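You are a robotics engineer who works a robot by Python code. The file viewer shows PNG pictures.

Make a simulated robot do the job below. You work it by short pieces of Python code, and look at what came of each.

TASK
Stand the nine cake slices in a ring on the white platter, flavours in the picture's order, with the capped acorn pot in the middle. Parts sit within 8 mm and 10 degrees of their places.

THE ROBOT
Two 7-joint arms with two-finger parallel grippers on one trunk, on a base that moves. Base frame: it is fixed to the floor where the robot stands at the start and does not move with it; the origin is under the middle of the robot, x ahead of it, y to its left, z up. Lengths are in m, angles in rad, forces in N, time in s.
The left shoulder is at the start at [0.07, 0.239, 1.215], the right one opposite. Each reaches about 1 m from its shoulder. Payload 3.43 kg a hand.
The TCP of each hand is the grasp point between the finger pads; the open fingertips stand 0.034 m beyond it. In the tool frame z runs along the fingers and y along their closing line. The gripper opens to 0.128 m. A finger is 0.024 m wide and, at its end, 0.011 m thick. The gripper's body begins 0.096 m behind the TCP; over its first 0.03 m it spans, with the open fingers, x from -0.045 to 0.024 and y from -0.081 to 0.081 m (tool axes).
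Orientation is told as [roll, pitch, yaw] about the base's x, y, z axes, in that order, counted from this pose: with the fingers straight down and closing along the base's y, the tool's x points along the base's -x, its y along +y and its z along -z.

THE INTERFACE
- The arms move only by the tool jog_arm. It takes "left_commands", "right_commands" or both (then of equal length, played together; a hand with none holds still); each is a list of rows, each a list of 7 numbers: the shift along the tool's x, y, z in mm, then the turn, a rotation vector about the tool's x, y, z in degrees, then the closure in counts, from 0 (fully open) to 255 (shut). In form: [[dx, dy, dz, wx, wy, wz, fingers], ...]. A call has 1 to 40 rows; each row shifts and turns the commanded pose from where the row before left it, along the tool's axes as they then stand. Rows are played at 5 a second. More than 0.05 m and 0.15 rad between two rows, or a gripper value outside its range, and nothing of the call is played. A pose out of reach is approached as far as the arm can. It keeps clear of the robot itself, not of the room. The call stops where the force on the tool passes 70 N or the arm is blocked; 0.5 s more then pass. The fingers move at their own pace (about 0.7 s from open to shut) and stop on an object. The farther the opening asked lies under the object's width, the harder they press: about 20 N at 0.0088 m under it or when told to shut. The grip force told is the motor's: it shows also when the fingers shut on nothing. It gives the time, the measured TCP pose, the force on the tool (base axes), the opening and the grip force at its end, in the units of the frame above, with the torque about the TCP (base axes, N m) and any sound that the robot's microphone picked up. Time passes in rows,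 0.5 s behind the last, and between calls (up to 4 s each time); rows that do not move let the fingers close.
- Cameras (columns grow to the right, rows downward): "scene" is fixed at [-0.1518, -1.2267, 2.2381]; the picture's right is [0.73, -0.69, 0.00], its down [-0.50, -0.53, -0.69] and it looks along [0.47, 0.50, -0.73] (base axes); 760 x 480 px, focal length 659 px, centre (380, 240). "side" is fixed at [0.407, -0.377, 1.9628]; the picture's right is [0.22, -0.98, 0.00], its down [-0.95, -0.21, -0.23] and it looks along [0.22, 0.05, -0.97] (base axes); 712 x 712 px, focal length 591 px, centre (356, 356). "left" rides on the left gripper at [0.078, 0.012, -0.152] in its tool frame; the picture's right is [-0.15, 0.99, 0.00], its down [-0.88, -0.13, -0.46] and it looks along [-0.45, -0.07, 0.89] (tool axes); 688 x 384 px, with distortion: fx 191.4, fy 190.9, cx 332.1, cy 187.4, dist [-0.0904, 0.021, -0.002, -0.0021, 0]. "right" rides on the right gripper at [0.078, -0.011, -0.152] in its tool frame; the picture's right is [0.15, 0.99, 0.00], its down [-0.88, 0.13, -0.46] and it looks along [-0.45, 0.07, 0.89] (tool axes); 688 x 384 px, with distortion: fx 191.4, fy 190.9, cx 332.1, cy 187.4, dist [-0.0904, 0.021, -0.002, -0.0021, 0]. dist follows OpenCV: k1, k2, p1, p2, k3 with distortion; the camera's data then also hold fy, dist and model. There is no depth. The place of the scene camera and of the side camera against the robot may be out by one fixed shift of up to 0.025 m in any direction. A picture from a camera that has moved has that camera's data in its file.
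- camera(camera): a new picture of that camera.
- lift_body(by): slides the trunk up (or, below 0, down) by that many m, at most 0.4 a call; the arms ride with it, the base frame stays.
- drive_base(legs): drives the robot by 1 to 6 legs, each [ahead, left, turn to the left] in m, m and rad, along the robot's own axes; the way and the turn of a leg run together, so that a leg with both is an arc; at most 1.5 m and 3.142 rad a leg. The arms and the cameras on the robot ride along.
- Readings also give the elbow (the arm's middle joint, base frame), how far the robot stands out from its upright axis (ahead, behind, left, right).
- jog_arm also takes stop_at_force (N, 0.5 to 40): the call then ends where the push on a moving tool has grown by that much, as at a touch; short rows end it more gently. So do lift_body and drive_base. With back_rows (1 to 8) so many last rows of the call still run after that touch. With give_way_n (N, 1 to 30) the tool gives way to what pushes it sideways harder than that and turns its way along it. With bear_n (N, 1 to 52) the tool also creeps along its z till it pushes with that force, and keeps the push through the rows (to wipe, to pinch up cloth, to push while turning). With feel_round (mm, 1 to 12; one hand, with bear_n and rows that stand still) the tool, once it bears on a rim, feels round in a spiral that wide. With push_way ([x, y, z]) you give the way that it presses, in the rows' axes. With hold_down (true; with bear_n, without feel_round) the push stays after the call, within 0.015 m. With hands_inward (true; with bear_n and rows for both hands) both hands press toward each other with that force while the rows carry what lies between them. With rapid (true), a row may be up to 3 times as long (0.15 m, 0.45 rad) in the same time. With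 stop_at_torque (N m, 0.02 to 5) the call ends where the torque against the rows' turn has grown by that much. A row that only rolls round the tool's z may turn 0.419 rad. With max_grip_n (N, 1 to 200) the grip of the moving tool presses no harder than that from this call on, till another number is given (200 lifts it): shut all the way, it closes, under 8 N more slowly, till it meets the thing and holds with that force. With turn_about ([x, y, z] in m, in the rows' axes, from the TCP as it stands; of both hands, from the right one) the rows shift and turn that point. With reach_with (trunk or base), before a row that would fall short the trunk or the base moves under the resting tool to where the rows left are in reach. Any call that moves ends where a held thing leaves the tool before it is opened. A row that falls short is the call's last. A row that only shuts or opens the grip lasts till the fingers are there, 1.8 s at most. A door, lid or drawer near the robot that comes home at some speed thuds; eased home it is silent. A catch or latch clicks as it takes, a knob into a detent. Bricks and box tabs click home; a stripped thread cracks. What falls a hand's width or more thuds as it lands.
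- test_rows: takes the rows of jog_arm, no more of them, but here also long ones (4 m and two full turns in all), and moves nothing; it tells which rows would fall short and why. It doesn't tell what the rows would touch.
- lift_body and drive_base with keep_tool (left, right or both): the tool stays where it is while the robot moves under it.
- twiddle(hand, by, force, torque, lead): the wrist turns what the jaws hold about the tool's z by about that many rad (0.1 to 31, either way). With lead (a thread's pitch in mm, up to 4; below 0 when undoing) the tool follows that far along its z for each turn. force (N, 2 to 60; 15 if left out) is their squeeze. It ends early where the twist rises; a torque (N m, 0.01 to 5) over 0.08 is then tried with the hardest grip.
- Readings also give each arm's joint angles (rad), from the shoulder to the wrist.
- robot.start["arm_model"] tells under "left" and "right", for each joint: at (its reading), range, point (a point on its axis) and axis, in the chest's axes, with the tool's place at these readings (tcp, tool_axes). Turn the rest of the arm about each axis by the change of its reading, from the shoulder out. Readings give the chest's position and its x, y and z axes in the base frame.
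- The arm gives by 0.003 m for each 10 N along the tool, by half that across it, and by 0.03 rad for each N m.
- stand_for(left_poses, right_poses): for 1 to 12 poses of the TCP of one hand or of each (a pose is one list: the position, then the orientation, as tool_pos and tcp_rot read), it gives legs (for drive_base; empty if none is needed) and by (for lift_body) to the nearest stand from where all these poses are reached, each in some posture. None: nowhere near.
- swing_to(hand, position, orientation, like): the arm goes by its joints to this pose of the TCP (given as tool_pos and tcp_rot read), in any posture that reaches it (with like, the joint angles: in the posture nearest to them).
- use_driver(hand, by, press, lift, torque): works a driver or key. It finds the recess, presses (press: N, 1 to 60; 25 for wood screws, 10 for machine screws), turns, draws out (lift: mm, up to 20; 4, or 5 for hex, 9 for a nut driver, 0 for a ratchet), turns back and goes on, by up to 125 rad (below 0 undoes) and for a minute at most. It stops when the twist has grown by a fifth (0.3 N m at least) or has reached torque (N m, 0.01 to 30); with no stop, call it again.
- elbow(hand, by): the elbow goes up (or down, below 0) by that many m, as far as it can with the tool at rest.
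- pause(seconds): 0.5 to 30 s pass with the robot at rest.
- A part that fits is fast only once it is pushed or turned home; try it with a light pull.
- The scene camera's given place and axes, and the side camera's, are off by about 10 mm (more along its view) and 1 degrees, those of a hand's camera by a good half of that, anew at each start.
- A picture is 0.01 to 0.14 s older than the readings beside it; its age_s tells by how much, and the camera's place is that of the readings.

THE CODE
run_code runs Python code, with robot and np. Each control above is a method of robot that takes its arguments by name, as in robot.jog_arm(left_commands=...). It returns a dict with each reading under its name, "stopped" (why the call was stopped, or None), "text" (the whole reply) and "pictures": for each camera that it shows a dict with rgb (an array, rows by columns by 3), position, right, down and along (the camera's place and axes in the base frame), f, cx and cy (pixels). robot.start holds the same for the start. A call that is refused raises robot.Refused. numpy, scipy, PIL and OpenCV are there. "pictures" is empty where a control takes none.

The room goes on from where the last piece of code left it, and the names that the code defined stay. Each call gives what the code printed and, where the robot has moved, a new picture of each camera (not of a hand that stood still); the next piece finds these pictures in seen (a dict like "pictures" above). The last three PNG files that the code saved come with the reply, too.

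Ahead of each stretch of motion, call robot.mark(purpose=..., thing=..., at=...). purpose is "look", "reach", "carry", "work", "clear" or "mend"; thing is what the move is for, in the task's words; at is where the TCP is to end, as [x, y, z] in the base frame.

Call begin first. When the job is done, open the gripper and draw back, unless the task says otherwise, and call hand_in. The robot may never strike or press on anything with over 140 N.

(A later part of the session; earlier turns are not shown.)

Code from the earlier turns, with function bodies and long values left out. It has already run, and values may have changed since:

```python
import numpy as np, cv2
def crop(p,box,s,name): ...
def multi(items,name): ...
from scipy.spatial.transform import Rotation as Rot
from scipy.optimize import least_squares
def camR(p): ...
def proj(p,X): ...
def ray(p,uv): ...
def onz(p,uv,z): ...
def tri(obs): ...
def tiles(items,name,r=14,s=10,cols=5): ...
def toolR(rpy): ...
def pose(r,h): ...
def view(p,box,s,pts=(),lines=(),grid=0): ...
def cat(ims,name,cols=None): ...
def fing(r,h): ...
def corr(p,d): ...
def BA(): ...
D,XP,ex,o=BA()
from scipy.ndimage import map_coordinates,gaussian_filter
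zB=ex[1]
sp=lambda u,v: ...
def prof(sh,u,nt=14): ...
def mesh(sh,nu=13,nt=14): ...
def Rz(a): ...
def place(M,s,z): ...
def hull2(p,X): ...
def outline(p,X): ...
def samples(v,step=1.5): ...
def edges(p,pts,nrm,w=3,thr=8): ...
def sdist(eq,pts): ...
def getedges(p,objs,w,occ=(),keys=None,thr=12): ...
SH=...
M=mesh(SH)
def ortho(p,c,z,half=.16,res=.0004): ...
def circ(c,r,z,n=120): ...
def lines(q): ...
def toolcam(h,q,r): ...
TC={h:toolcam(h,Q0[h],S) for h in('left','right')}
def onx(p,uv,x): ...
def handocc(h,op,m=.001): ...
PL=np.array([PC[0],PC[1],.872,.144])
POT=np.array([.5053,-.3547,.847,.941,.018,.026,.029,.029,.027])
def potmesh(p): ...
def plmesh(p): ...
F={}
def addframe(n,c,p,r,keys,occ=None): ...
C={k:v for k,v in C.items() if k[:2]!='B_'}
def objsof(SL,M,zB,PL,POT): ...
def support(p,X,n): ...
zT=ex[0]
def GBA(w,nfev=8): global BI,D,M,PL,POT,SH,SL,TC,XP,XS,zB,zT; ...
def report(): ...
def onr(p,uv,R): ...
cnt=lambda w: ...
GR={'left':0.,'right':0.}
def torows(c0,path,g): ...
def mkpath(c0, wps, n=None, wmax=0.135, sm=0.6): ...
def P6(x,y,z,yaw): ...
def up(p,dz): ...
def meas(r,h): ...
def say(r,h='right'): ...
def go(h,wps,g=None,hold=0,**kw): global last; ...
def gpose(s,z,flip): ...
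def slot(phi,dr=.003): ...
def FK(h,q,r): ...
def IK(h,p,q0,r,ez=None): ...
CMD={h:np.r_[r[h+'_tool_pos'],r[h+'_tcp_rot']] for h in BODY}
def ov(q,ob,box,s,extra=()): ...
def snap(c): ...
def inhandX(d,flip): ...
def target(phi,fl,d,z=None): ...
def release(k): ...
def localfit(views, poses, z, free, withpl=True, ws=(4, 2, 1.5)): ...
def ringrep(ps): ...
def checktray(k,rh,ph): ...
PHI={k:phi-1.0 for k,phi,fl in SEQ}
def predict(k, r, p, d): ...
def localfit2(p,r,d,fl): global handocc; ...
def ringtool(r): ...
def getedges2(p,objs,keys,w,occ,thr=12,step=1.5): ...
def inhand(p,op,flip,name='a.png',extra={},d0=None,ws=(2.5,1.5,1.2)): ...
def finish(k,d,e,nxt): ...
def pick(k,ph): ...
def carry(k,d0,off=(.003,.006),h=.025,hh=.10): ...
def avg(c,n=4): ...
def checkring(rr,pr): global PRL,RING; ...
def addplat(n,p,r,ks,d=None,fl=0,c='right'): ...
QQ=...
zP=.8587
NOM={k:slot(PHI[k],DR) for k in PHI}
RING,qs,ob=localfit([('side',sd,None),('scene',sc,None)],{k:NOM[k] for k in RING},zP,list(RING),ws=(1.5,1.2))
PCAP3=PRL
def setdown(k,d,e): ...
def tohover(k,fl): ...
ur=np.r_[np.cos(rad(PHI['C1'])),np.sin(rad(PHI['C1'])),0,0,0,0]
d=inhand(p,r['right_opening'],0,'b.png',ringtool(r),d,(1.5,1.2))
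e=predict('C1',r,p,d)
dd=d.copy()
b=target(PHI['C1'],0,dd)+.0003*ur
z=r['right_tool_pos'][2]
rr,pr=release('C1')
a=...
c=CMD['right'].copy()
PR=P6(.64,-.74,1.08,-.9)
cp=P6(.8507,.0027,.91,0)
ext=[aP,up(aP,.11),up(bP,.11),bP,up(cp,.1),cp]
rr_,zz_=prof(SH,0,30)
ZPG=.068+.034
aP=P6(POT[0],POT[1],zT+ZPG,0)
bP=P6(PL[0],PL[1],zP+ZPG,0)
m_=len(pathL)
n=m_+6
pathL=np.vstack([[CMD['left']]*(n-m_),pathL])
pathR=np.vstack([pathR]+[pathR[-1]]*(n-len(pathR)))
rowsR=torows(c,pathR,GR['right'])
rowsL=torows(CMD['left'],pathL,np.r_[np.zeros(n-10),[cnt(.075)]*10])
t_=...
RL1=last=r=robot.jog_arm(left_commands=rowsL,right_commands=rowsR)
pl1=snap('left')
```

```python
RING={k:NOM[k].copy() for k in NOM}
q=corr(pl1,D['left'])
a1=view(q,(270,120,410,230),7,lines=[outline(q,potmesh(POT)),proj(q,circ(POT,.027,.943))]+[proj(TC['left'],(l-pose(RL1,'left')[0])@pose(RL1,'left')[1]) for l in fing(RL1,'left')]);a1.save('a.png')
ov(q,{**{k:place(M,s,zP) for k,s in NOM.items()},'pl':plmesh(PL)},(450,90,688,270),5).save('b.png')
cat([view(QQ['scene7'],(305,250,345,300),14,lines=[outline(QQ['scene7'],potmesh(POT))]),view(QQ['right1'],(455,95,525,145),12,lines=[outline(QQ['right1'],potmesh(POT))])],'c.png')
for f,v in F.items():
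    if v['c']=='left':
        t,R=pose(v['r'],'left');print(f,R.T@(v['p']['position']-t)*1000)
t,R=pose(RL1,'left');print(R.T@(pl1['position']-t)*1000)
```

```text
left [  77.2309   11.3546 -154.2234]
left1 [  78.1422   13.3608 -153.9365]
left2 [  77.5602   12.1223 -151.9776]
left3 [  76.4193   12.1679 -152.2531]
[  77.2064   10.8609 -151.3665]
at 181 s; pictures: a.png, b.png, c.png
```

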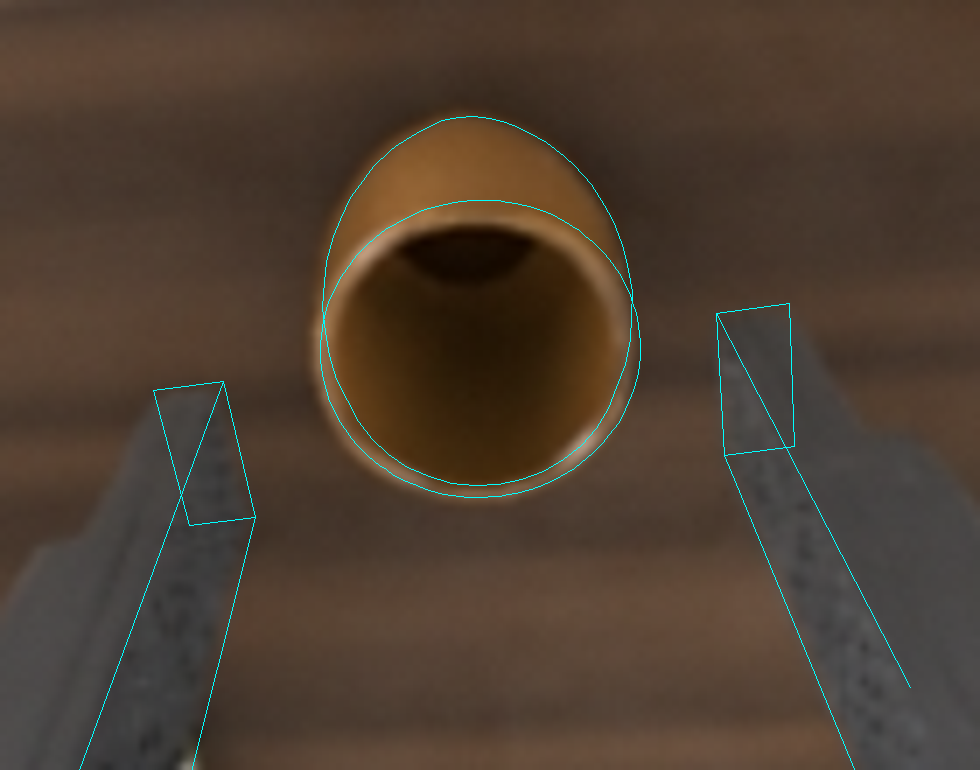

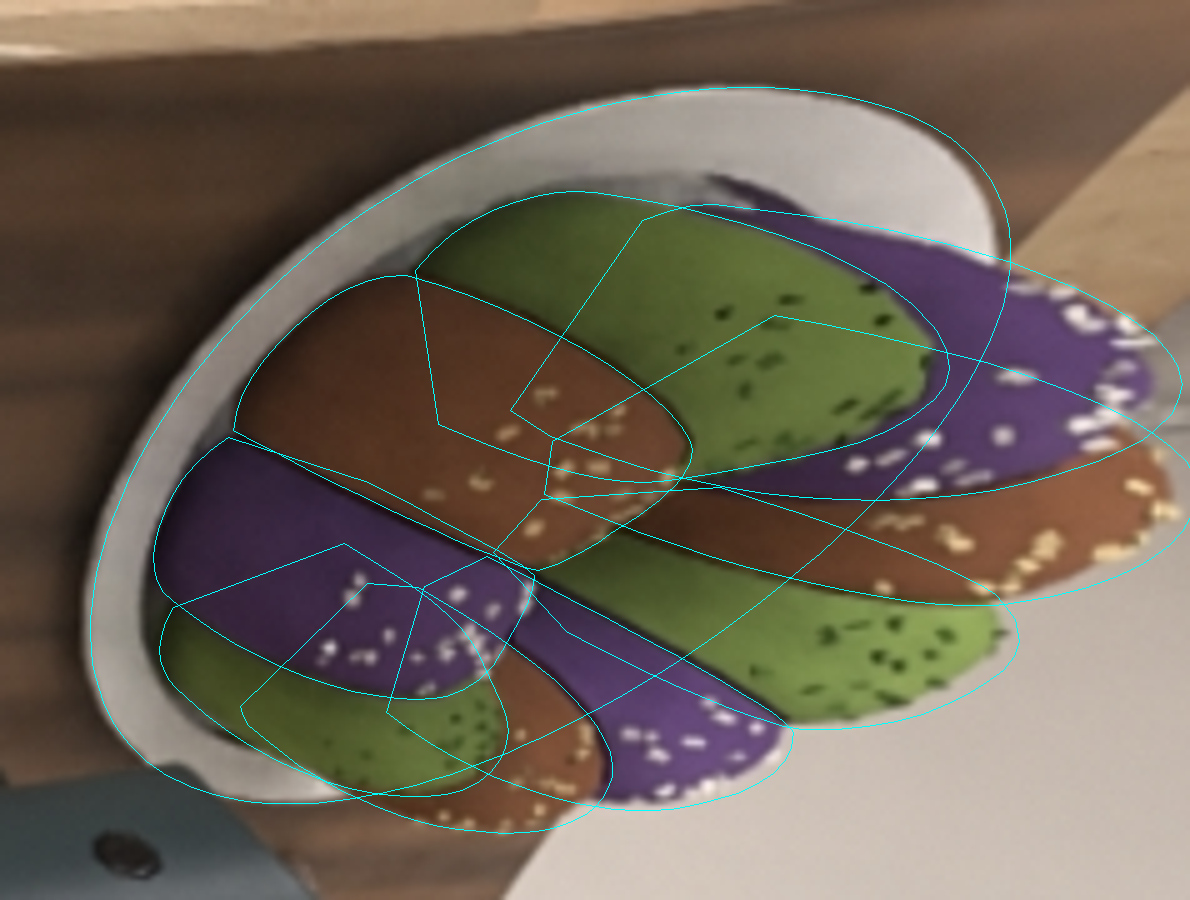

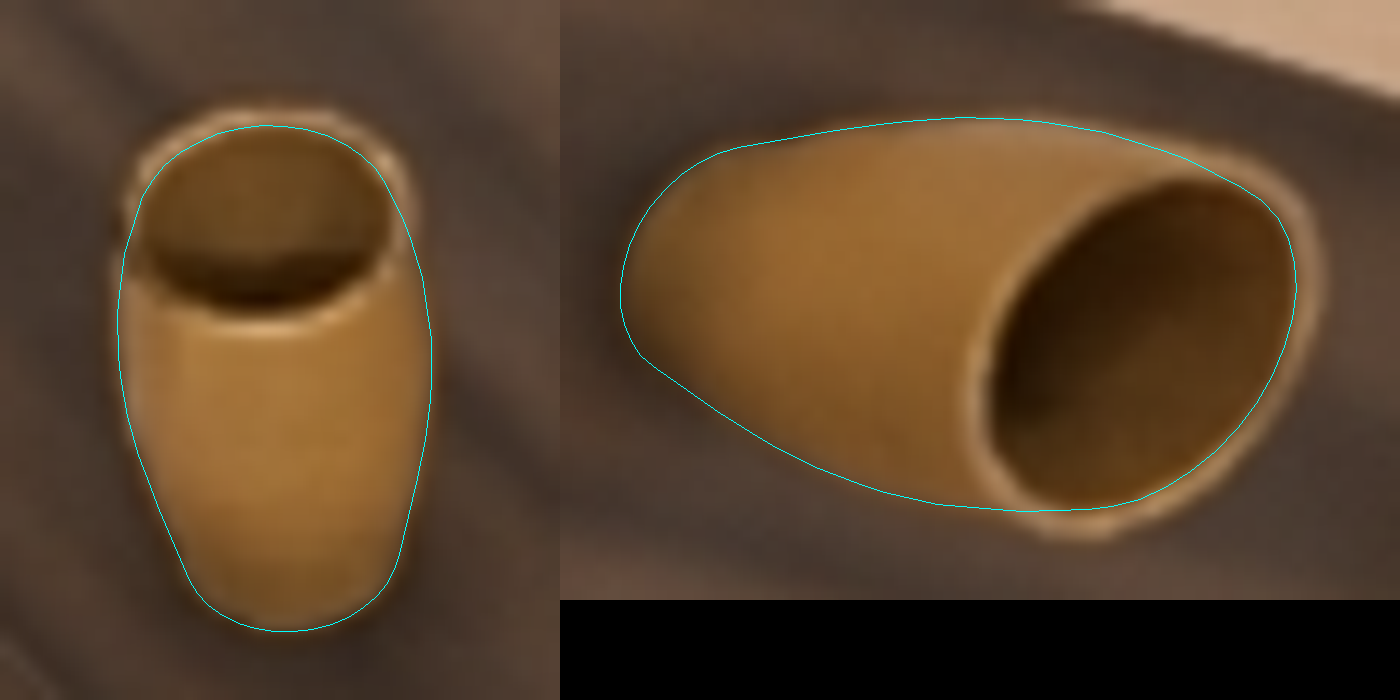

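```python
addplat('left4',pl1,RL1,list(NOM),c='left')
def fitcirc(q,c0,R_,occ=(),ws=(2.5,1.5,1.2),freeR=False,sign=1):
    # circle with a dark inside and a bright outside (sign=1)
    c=np.r_[c0,R_];g=q['rgb'].astype(float).mean(2)
    for w in ws:
        pts,n=samples(hull2(q,circ(c,c[3],c[2]))[0],1.);o=np.arange(-w-.5,w+.51,.25);qq=pts[:,None]+n[:,None]*o[None,:,None]-.5
        v=map_coordinates(g,[qq[...,1],qq[...,0]],order=1);gr=sign*(v[:,4:]-v[:,:-4]);gm=gr.max(1);W=np.clip(gr-.6*gm[:,None],0,None);e=pts+n*((W*o[2:-2]).sum(1)/(W.sum(1)+1e-9))[:,None]
        ok=gm>4
        for eq in occ:ok&=sdist(eq,pts)>w+1
        e,n=e[ok],n[ok];free=[0,1,3] if freeR else [0,1,2]
        def f(x):
            cc=c.copy();cc[free]=x;return (e*n).sum(1)-(proj(q,circ(cc,cc[3],cc[2]))@n.T).max(0)
        c[free]=least_squares(f,c[free],loss='soft_l1',f_scale=.3,x_scale=.001).x
    return c,e
c_,e_=fitcirc(corr(pl1,D['left']),[.5045,-.356,.944],.0236);print(c_)
C['potTop']['left4']=tuple(proj(corr(pl1,D['left']),c_[:3])[0])
keep=(PL.copy(),zB)
for w in(3.5,2,1.5):QQ,o=GBA(w)
report()
q=dict(TC['left']);q['rgb']=pl1['rgb'];ct,e_=fitcirc(q,[0,0,.058],.0236);print('rim in tool',ct,fitcirc(q,[0,0,.058],.0236,freeR=True)[0])
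view(q,(270,120,410,230),7,e_,[proj(q,circ(ct,ct[3],ct[2]))]).save('a.png')
```

```text
[ 0.5027 -0.3562  0.9454  0.0236]
D {'side': array([ 0.0007,  0.0157, -0.0004,  0.0035,  0.0071, -0.002 ]), 'scene': array([-0.0111,  0.0093, -0.0063, -0.017 ,  0.0186,  0.0052]), 'left': array([-0.0052, -0.0073, -0.0038,  0.004 , -0.0067,  0.0012]), 'right': array([ 0.0032,  0.0017, -0.0026,  0.004 , -0.0005,  0.005 ])} 
FD {'left': array([ 0.0006, -0.0005,  0.    , -0.0001, -0.0005, -0.0011]), 'right': array([ 0.0007,  0.0001, -0.0003,  0.0006,  0.0004, -0.0008]), 'left1': array([-0.0005,  0.0002, -0.0001, -0.0007, -0.0006, -0.0006]), 'right1': array([-0.0003,  0.0001, -0.0004,  0.0013, -0.0006, -0.0003]), 'left2': array([-0.0002, -0.    ,  0.0003,  0.0004,  0.0013,  0.0004]), 'left3': array([-0.0007,  0.    , -0.0002,  0.0004,  0.0003,  0.0006]), 'right3': array([ 0.0009,  0.0012, -0.0009, -0.0004, -0.0001,  0.0013]), 'right4': array([ 0.0006, -0.0002,  0.0001, -0.0001, -0.0007, -0.0002]), 'right5': array([-0.0004, -0.0008,  0.0002, -0.001 , -0.0001,  0.0001]), 'right7': array([ 0.0002, -0.001 ,  0.0017,  0.0007,  0.0029,  0.0001]), 'right8': array([-0.    ,  0.0011,  0.0004, -0.0015, -0.0003, -0.001 ]), 'right9': array([-0.0001, -0.0004, -0.0002,  0.0004,  0.0006,  0.0005]), 'right10': array([-0.    , -0.0008,  0.0001,  0.0003,  0.0003,  0.0008]), 'left4': array([ 0.0017,  0.0007, -0.0017, -0.0003, -0.0002,  0.0004])} 
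zB,zT 0.8532900697591166 0.8497135714504997 PL [0.6306 0.0179 0.868  0.1455] 
POT [ 0.5031 -0.3552  0.8498  0.9446  0.0208  0.0251  0.0287  0.0284  0.0237] 
SH [0.0362 0.1039 0.1141 0.0775 0.0843 0.3433 0.9057 0.6633 1.0923 0.9315 0.4762 2.5586] {'side': np.float64(-0.07268313243347388), 'scene': np.float64(0.005521027624992583), 'left': np.float64(-0.0007242412764054128), 'right': np.float64(0.002684277242385186)}
{'capTop': array([0.8507, 0.0027, 0.8907]), 'ringC': array([0.6305, 0.0179, 0.8651]), 'potTop': array([ 0.5035, -0.3548,  0.9449])}
{'P1': array([ 0.8099, -0.5292, -0.0747]), 'C1': array([ 0.8147, -0.6547,  0.1978]), 'P2': array([ 0.7962, -0.7591,  0.0077]), 'C2': array([ 0.8508, -0.5335,  3.0734]), 'U2': array([ 0.6961, -0.6396, -0.0102]), 'U3': array([ 0.6899, -0.7747,  0.4256]), 'U1': array([ 0.5958, -0.5184, -0.0463]), 'P3': array([ 0.7366, -0.643 ,  3.0187]), 'C3': array([ 0.5674, -0.7371, -0.0827])}
rim in tool [0.0016 0.0001 0.0538 0.0236] [-0.0001 -0.0001  0.058   0.0241]
at 181 s; pictures: a.png
```

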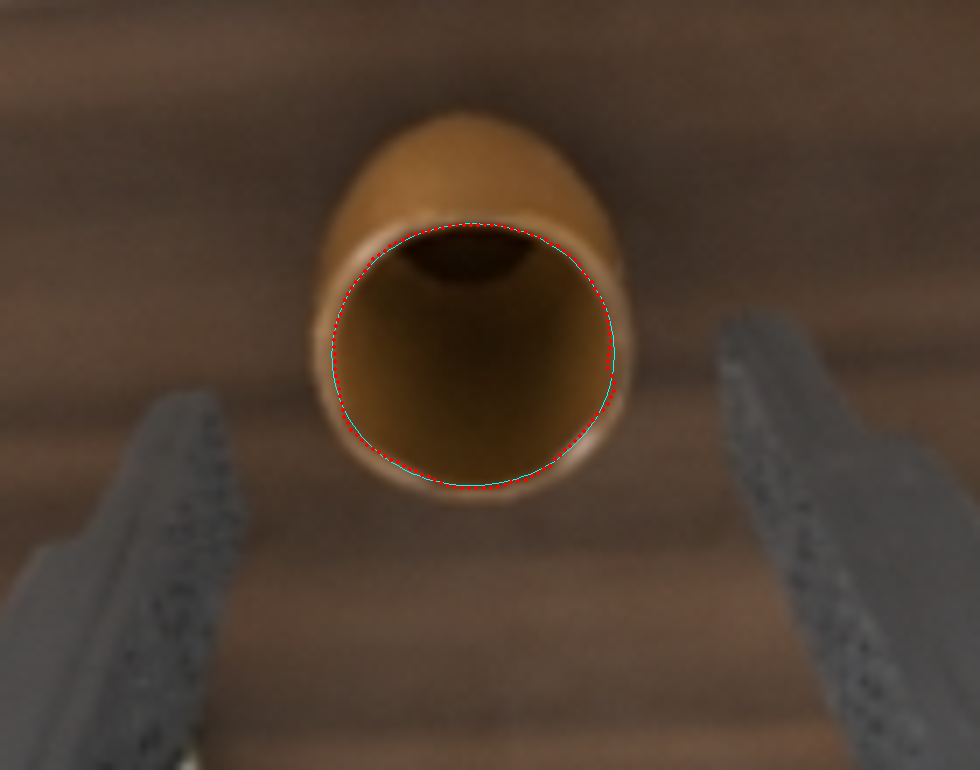

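```python
a=up(CMD['left'],-.05)+[-.0005,0,0,0,0,0]
r=go('left',[(up(a,.015),.016),(a,.01)]);assert np.linalg.norm(r['left_wrist_force'])<4
rg=r=go('left',[],255,hold=1,max_grip_n=12);assert .051<r['left_opening']<.060
pg=snap('left')
def rimtool(p,op,z):
    q=dict(TC['left']);q['rgb']=p['rgb'];ct,e_=fitcirc(q,[0,0,z],.024,freeR=True)
    view(q,(270,120,410,240),6,e_,[proj(q,circ(ct,ct[3],ct[2])),outline(q,(potmesh(POT)-[POT[0],POT[1],POT[3]])*[1,1,-1]+ct[:3])]).save('b.png');return ct
zr=r['left_tool_pos'][2]-POT[3];print(rimtool(pg,r['left_opening'],zr))
bP=P6(PL[0],PL[1],a[2]+zP-zT,0)
robot.mark(purpose="carry",thing="acorn pot",at=bP[:3].tolist())
r=go('left',[(up(a,.02),.012),(up(a+(bP-a)*.35,.112),.028),(up(bP,.105),.028),(up(bP,.09),.01),(up(bP,.04),.016)])
p=snap('left');ct=rimtool(p,r['left_opening'],zr);print(ct)
```

```text
t 182.6 stop None left [ 0.5038 -0.3566  0.9517  0.001  -0.001   0.004 ] | meas-cmd [ 1.1 -1.6 -0.2  1.  -1.   4. ] F [0.2, -0.1, -0.1] open 0.0751 grip 0.1 q [1.532, -0.325, -1.606, 1.906, -1.616, 1.56, -0.967] chest [0.2082, -0.1598, 1.2101]
["left joints allow a turn about the tool's z of: [1.92, -4.014]"]
t 183.5 stop None left [ 0.5029 -0.3556  0.9533 -0.002  -0.002   0.004 ] | meas-cmd [ 0.2 -0.6  1.4 -2.  -2.   4. ] F [-0.1, 1.1, 1.1] open 0.0569 grip 11.3 q [1.534, -0.325, -1.606, 1.909, -1.62, 1.559, -0.962] chest [0.2081, -0.1597, 1.2102]
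["left joints allow a turn about the tool's z of: [1.92, -4.014]"]
[-0.0015 -0.0004  0.0087  0.0243]
t 188.7 stop None left [ 0.6318  0.0174  1.0016 -0.002  -0.002   0.004 ] | meas-cmd [ 1.2 -0.5  0.7 -2.  -2.   4. ] F [-0.1, -0.2, -1.6] open 0.0569 grip 11.2 q [1.536, 0.686, -1.435, 2.321, -1.518, 1.669, -1.562] chest [0.2083, -0.1586, 1.211]
["left joints allow a turn about the tool's z of: [1.396, -4.538]"]
[-0.001  -0.0006  0.0087  0.0241]
at 189 s; pictures: scene, left, side, b.png
```

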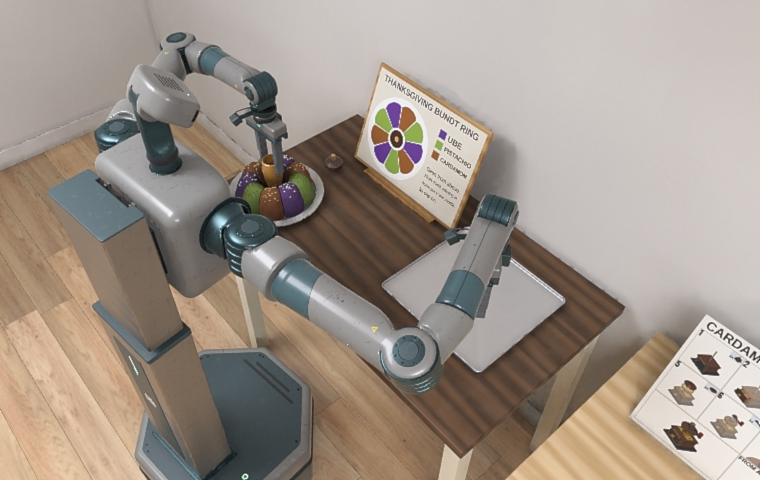

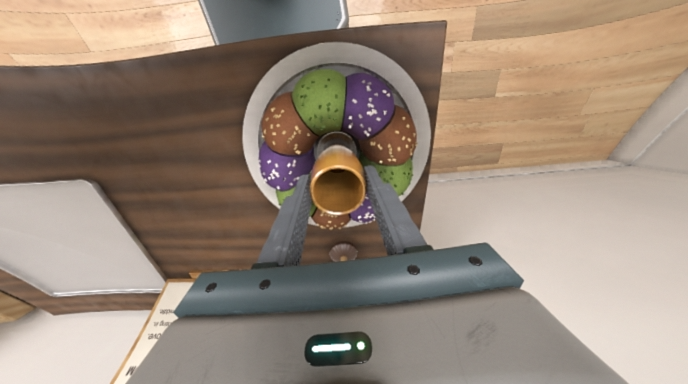

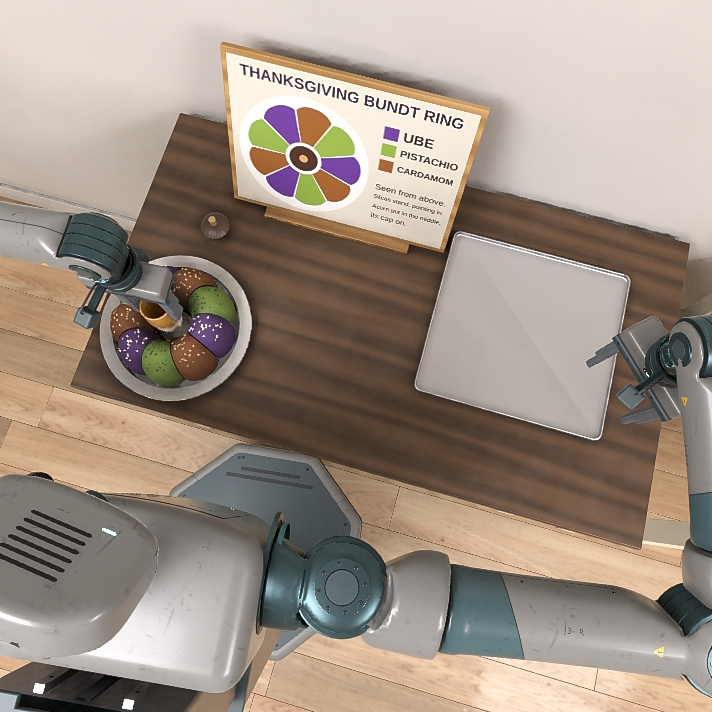

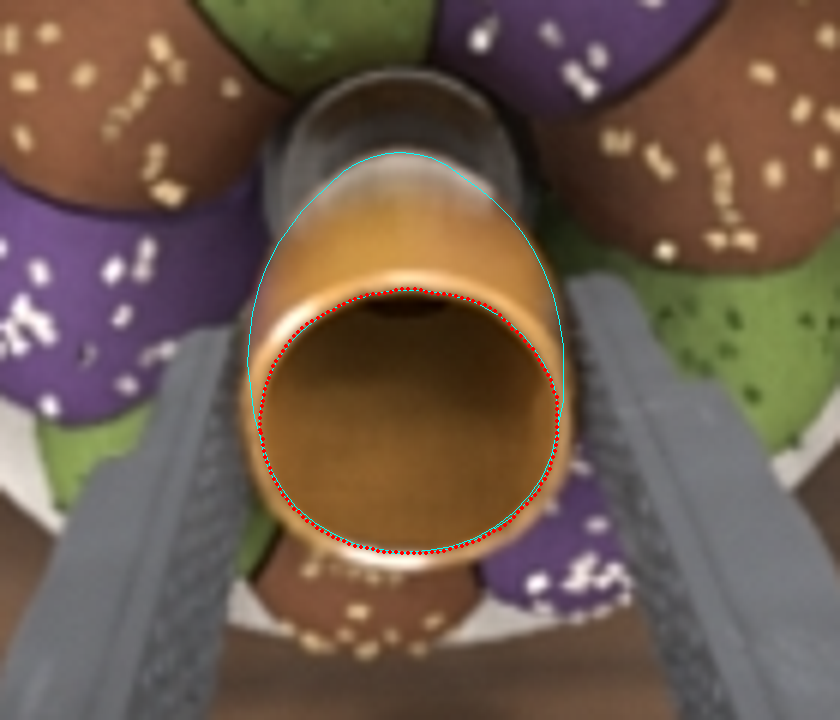

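```python
def tcp_by_pic(h,p,r,eq=None,name='a.png'):
    global handocc
    h0=handocc
    if eq is not None:handocc=lambda c,op,m=.001:h0(c,op,m)+[eq-[0,0,2]]
    try:ps,qs,ob=localfit([(h,p,r[h+'_opening'])],RING,zP,list(RING),ws=(3,2,1.5))
    finally:handocc=h0
    q=qs[0];Rt=camR(q)@camR(TC[h]).T;t=q['position']-Rt@TC[h]['position']
    print('TCP by picture - cmd',np.round((t-CMD[h][:3])*1000,1),'rot',np.round(np.degrees(Rot.from_matrix(Rt@toolR(CMD[h][3:]).T).as_rotvec()),2))
    ov(q,ob,(200,10,480,280),4,[proj(q,circ(PL,.031,.865)),proj(q,circ(PL,.022,.865)),proj(q,circ(XP['capTop'],.028,.861))]).save(name);ringrep(ps);return t,Rt
PO=POT.copy();PO[8]=.0275
eq=hull2(TC['left'],(potmesh(PO)-[POT[0],POT[1],POT[3]])*[1,1,-1]+ct[:3])[1]
t,Rt=tcp_by_pic('left',p,r,eq)
print('pot top, bottom - centre',(t+Rt@ct[:3])[:2]-PL[:2],(t+Rt@(ct[:3]+[0,0,.095]))[:2]-PL[:2])
Pw=PO.copy();Pw[:2]=PL[:2];Pw[2:4]+=.049
qs_,qc_=corr(seen['side'],D['side']),corr(seen['scene'],D['scene'])
cat([view(qs_,(125,280,205,360),9,lines=[outline(qs_,potmesh(Pw))]),view(qc_,(245,140,305,205),11,lines=[outline(qc_,potmesh(Pw))])],'c.png')
```

```text
TCP by picture - cmd [-1.   0.3 -0.4] rot [-0.18 -0.27  0.1 ]
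U3 radial out 2.7 lateral 0.5 mm, turn 1.3 deg
P3 radial out 3.1 lateral -0.7 mm, turn -0.6 deg
C2 radial out 4.3 lateral 0.9 mm, turn -0.0 deg
U1 radial out 1.5 lateral -0.2 mm, turn 0.1 deg
P1 radial out 4.7 lateral 2.6 mm, turn 0.7 deg
C3 radial out 3.0 lateral -0.7 mm, turn -0.6 deg
U2 radial out 1.3 lateral 0.6 mm, turn 0.0 deg
P2 radial out 2.9 lateral -0.2 mm, turn 0.0 deg
C1 radial out 3.3 lateral -1.2 mm, turn -1.2 deg
pot top, bottom - centre [-0.     -0.0003] [ 0.0004 -0.0006]
at 189 s; pictures: a.png, c.png
```

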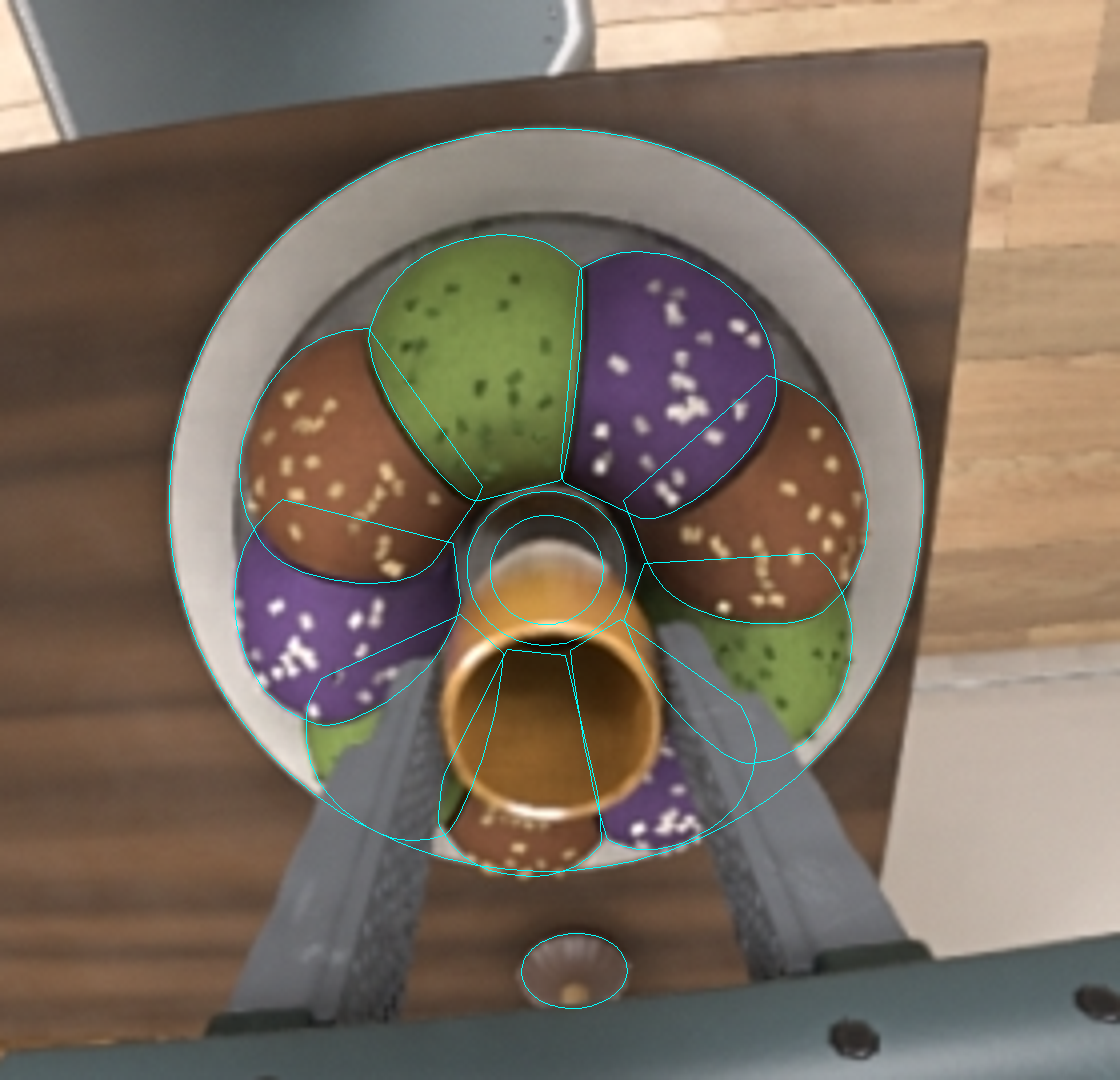

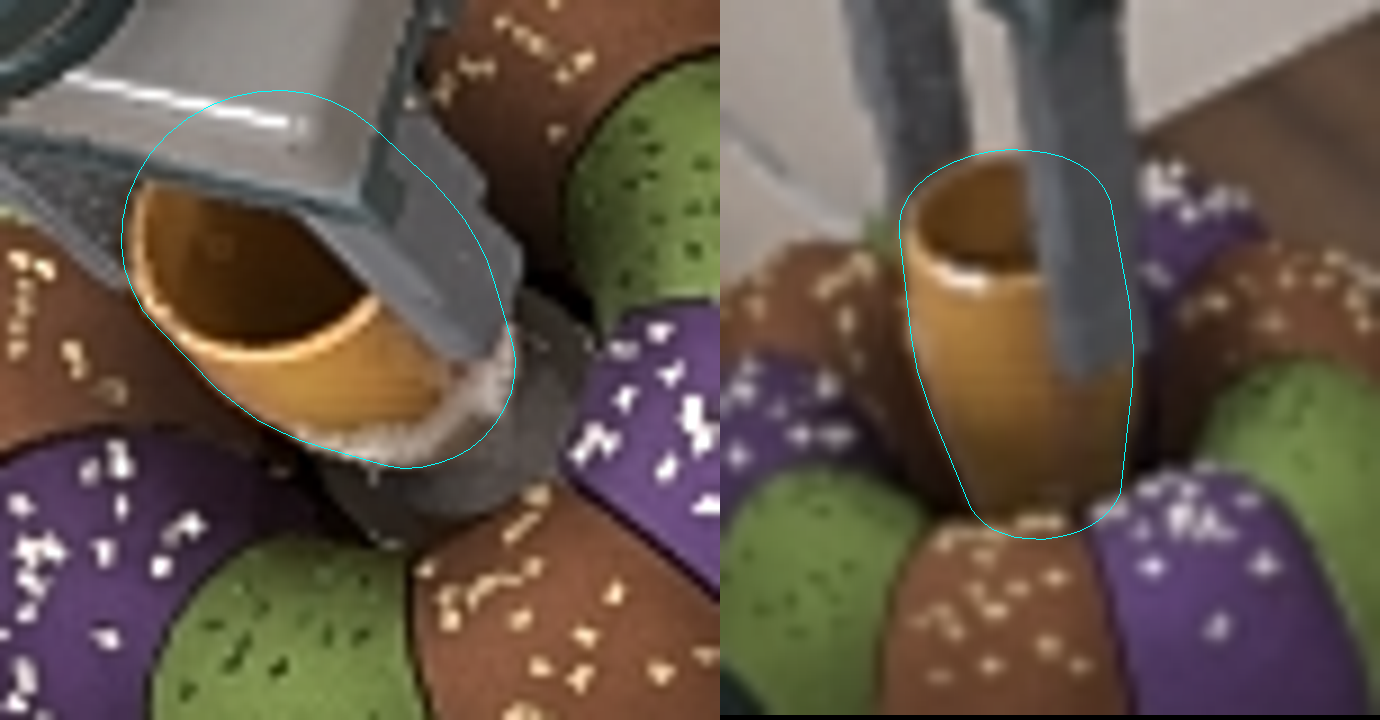

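```python
b=bP+[-.0004,.0005,0,0,0,0]
r=go('left',[(up(b,.012),.005),(up(b,.003),.0025),(up(b,-.003),.0015)],hold=1,stop_at_force=4)
print('over nominal',r['left_tool_pos'][2]-b[2])
if r['stopped']:CMD['left'][2]=r['left_tool_pos'][2]
p=snap('left');print(rimtool(p,r['left_opening'],zr))
# cap's shape from the earlier close views
cx_,cy_,zt_=XP['capTop']
vs=[(QQ['right7'],(110,180,170,235)),(QQ['right10'],(412,122,477,182)),(corr(PCAP3[1],D['right']),(425,120,495,185)),(QQ['right9'],(380,0,455,60))]
cat([view(q,bx,10,lines=[proj(q,circ((cx_,cy_),a_,z_)) for a_,z_ in((.007,zt_),(.007,zt_-.02),(.028,.861))]) for q,bx in vs],'a.png',2)
```

```text
t 192.3 stop stopped in row 16 (left hand): the force on the tool changed by as much as was asked; the commanded pose now lies on the row's line, as far along as the tool got left [ 0.6314  0.018   0.962  -0.002  -0.002   0.004 ] | meas-cmd [ 1.2 -0.4  4.1 -2.  -2.   4. ] F [0.1, 0.2, -1.5] open 0.0569 grip 10.7 q [1.477, 0.689, -1.492, 2.321, -1.616, 1.63, -1.571] chest [0.208, -0.1574, 1.2103]
["left joints allow a turn about the tool's z of: [1.396, -4.538]", "stopped in row 16 (left hand): the force on the tool changed by as much as was asked; the commanded pose now lies on the row's line, as far along as the tool got"]
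over nominal 0.0011307964262288195
[-0.0011 -0.0006  0.0087  0.024 ]
at 192 s; pictures: scene, left, side, b.png, a.png
```

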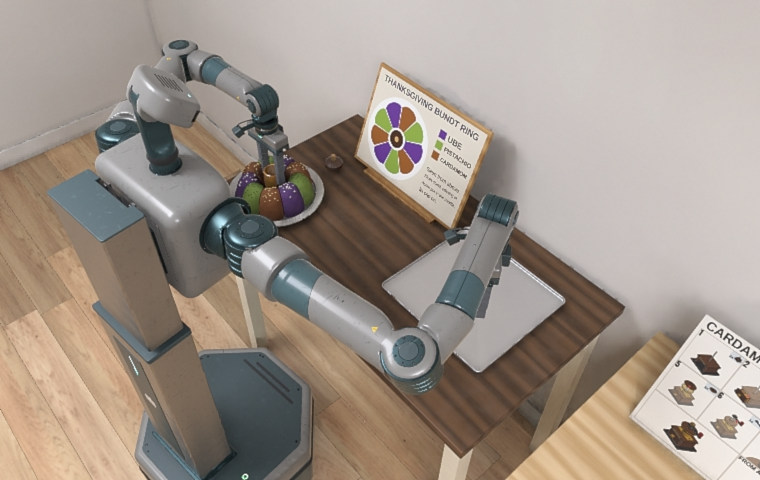

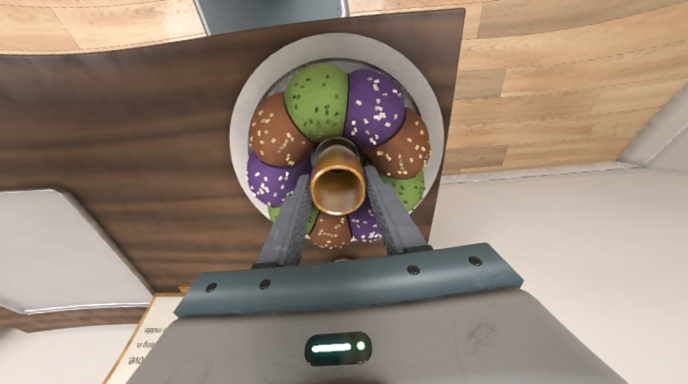

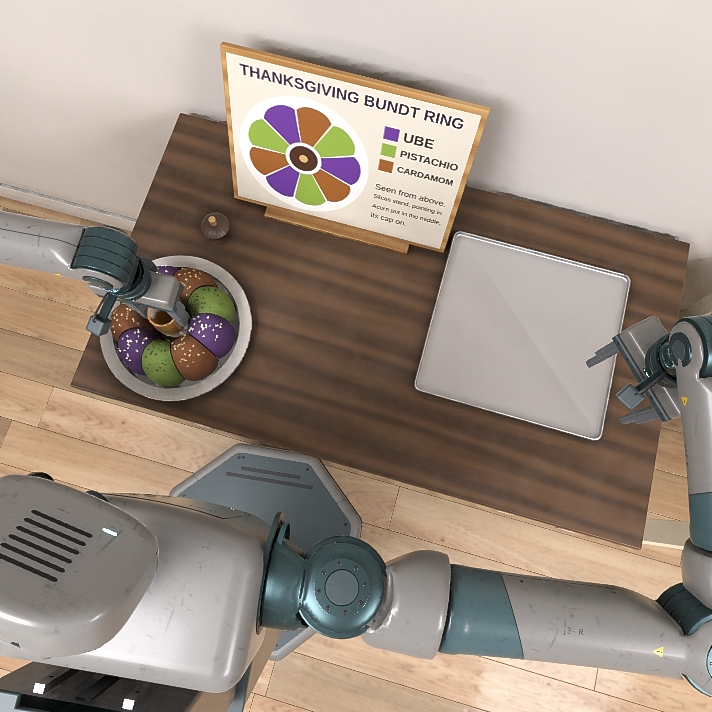

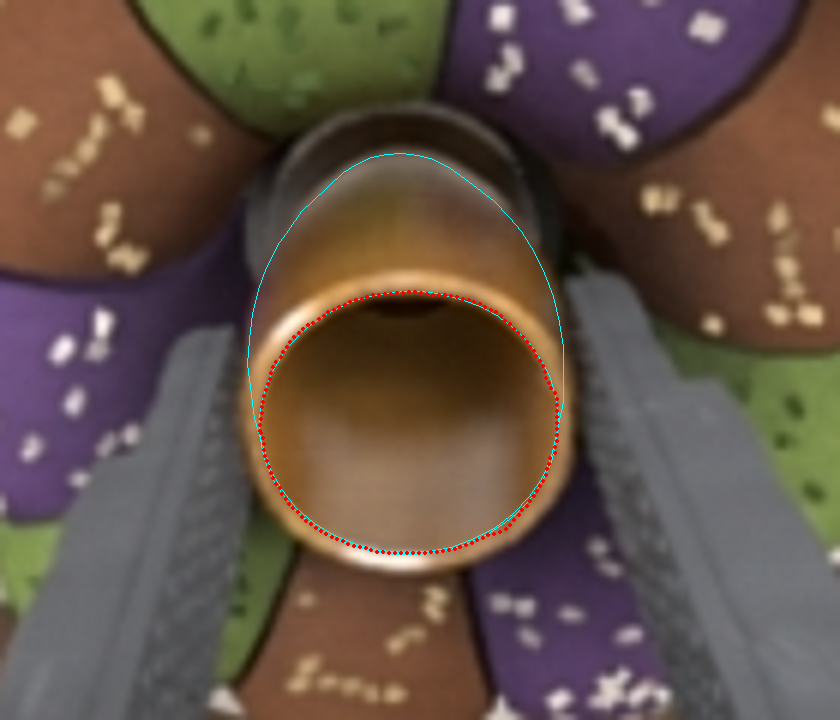

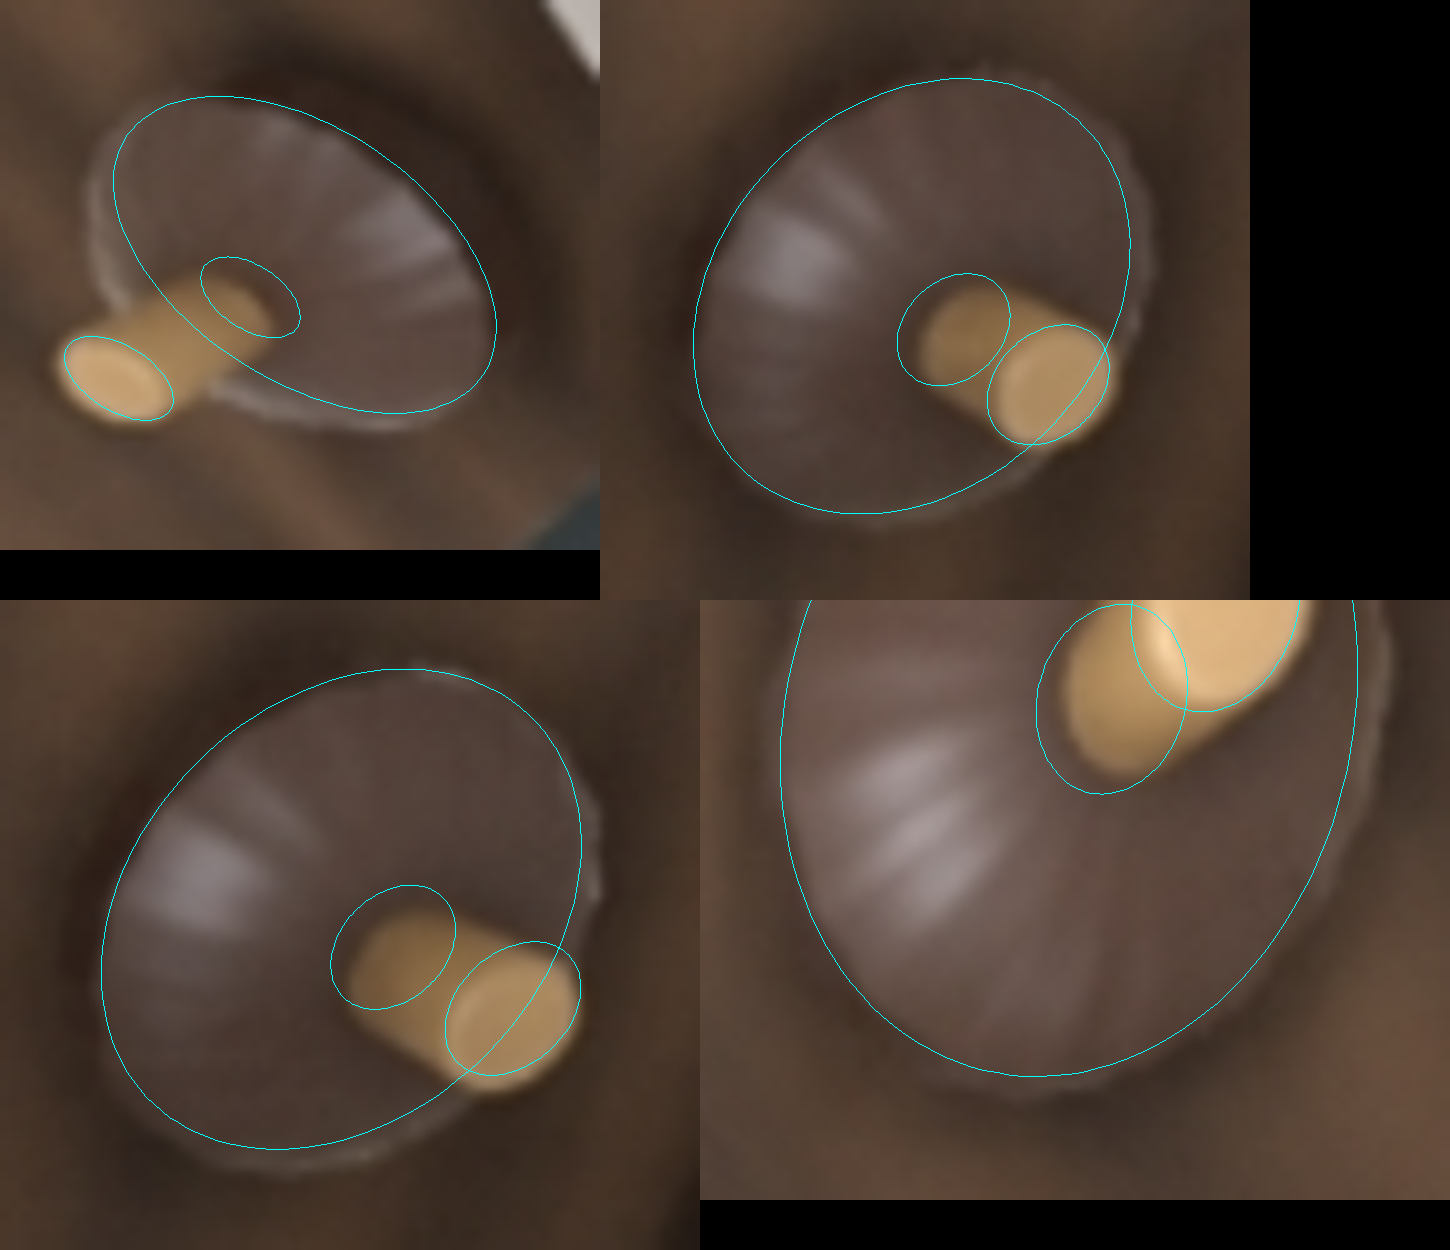

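```python
PSEAT=CMD['left'].copy()
robot.mark(purpose="clear",thing="acorn pot",at=up(PSEAT,.045)[:3].tolist())
r=go('left',[],cnt(.063),hold=1);prel=snap('left');rrel=r;print(rimtool(prel,.063,zr))
aC=P6(cx_,cy_,.9105,0)
robot.mark(purpose="reach",thing="acorn pot's cap",at=aC[:3].tolist())
path=mkpath(CMD['left'],[(up(PSEAT,.048),.014),(up(aC,.095)+[-.05,0,0,0,0,0],.04),(up(aC,.03),.025)])
g=np.where(path[:,0]>.68,cnt(.036),cnt(.063))
last=r=robot.jog_arm(left_commands=torows(CMD['left'],path,g));CMD['left']=path[-1].copy();GR['left']=cnt(.036);say(r,'left')
p=snap('left');q=dict(TC['left']);q['rgb']=p['rgb'];z_=r['left_tool_pos'][2]
view(q,(290,130,390,220),10,lines=[proj(q,circ((0,0),a_,z_-b_)) for a_,b_ in((.007,.891),(.007,.873),(.0295,.863))]).save('a.png')
```

```text
t 192.8 stop None left [ 0.6309  0.0184  0.9624 -0.002  -0.001   0.004 ] | meas-cmd [ 0.7 -0.   0.4 -2.  -1.   4. ] F [-0.2, 0.4, 0.3] open 0.0627 grip 0.1 q [1.478, 0.691, -1.492, 2.323, -1.616, 1.63, -1.571] chest [0.2079, -0.1575, 1.2104]
["left joints allow a turn about the tool's z of: [1.396, -4.538]"]
[-0.0014 -0.0005  0.0087  0.024 ]
t 195.9 stop None left [ 0.8498  0.0012  0.9408  0.005  -0.002   0.    ] | meas-cmd [-0.9 -1.5  0.3  5.  -2.   0. ] F [0.2, -1.0, -0.8] open 0.0356 grip 0.0 q [1.475, 0.464, -1.503, 1.555, -1.663, 1.595, -2.112] chest [0.2078, -0.1585, 1.2102]
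["left joints allow a turn about the tool's z of: [0.873, -5.236]"]
at 196 s; pictures: scene, left, side, b.png, a.png
```

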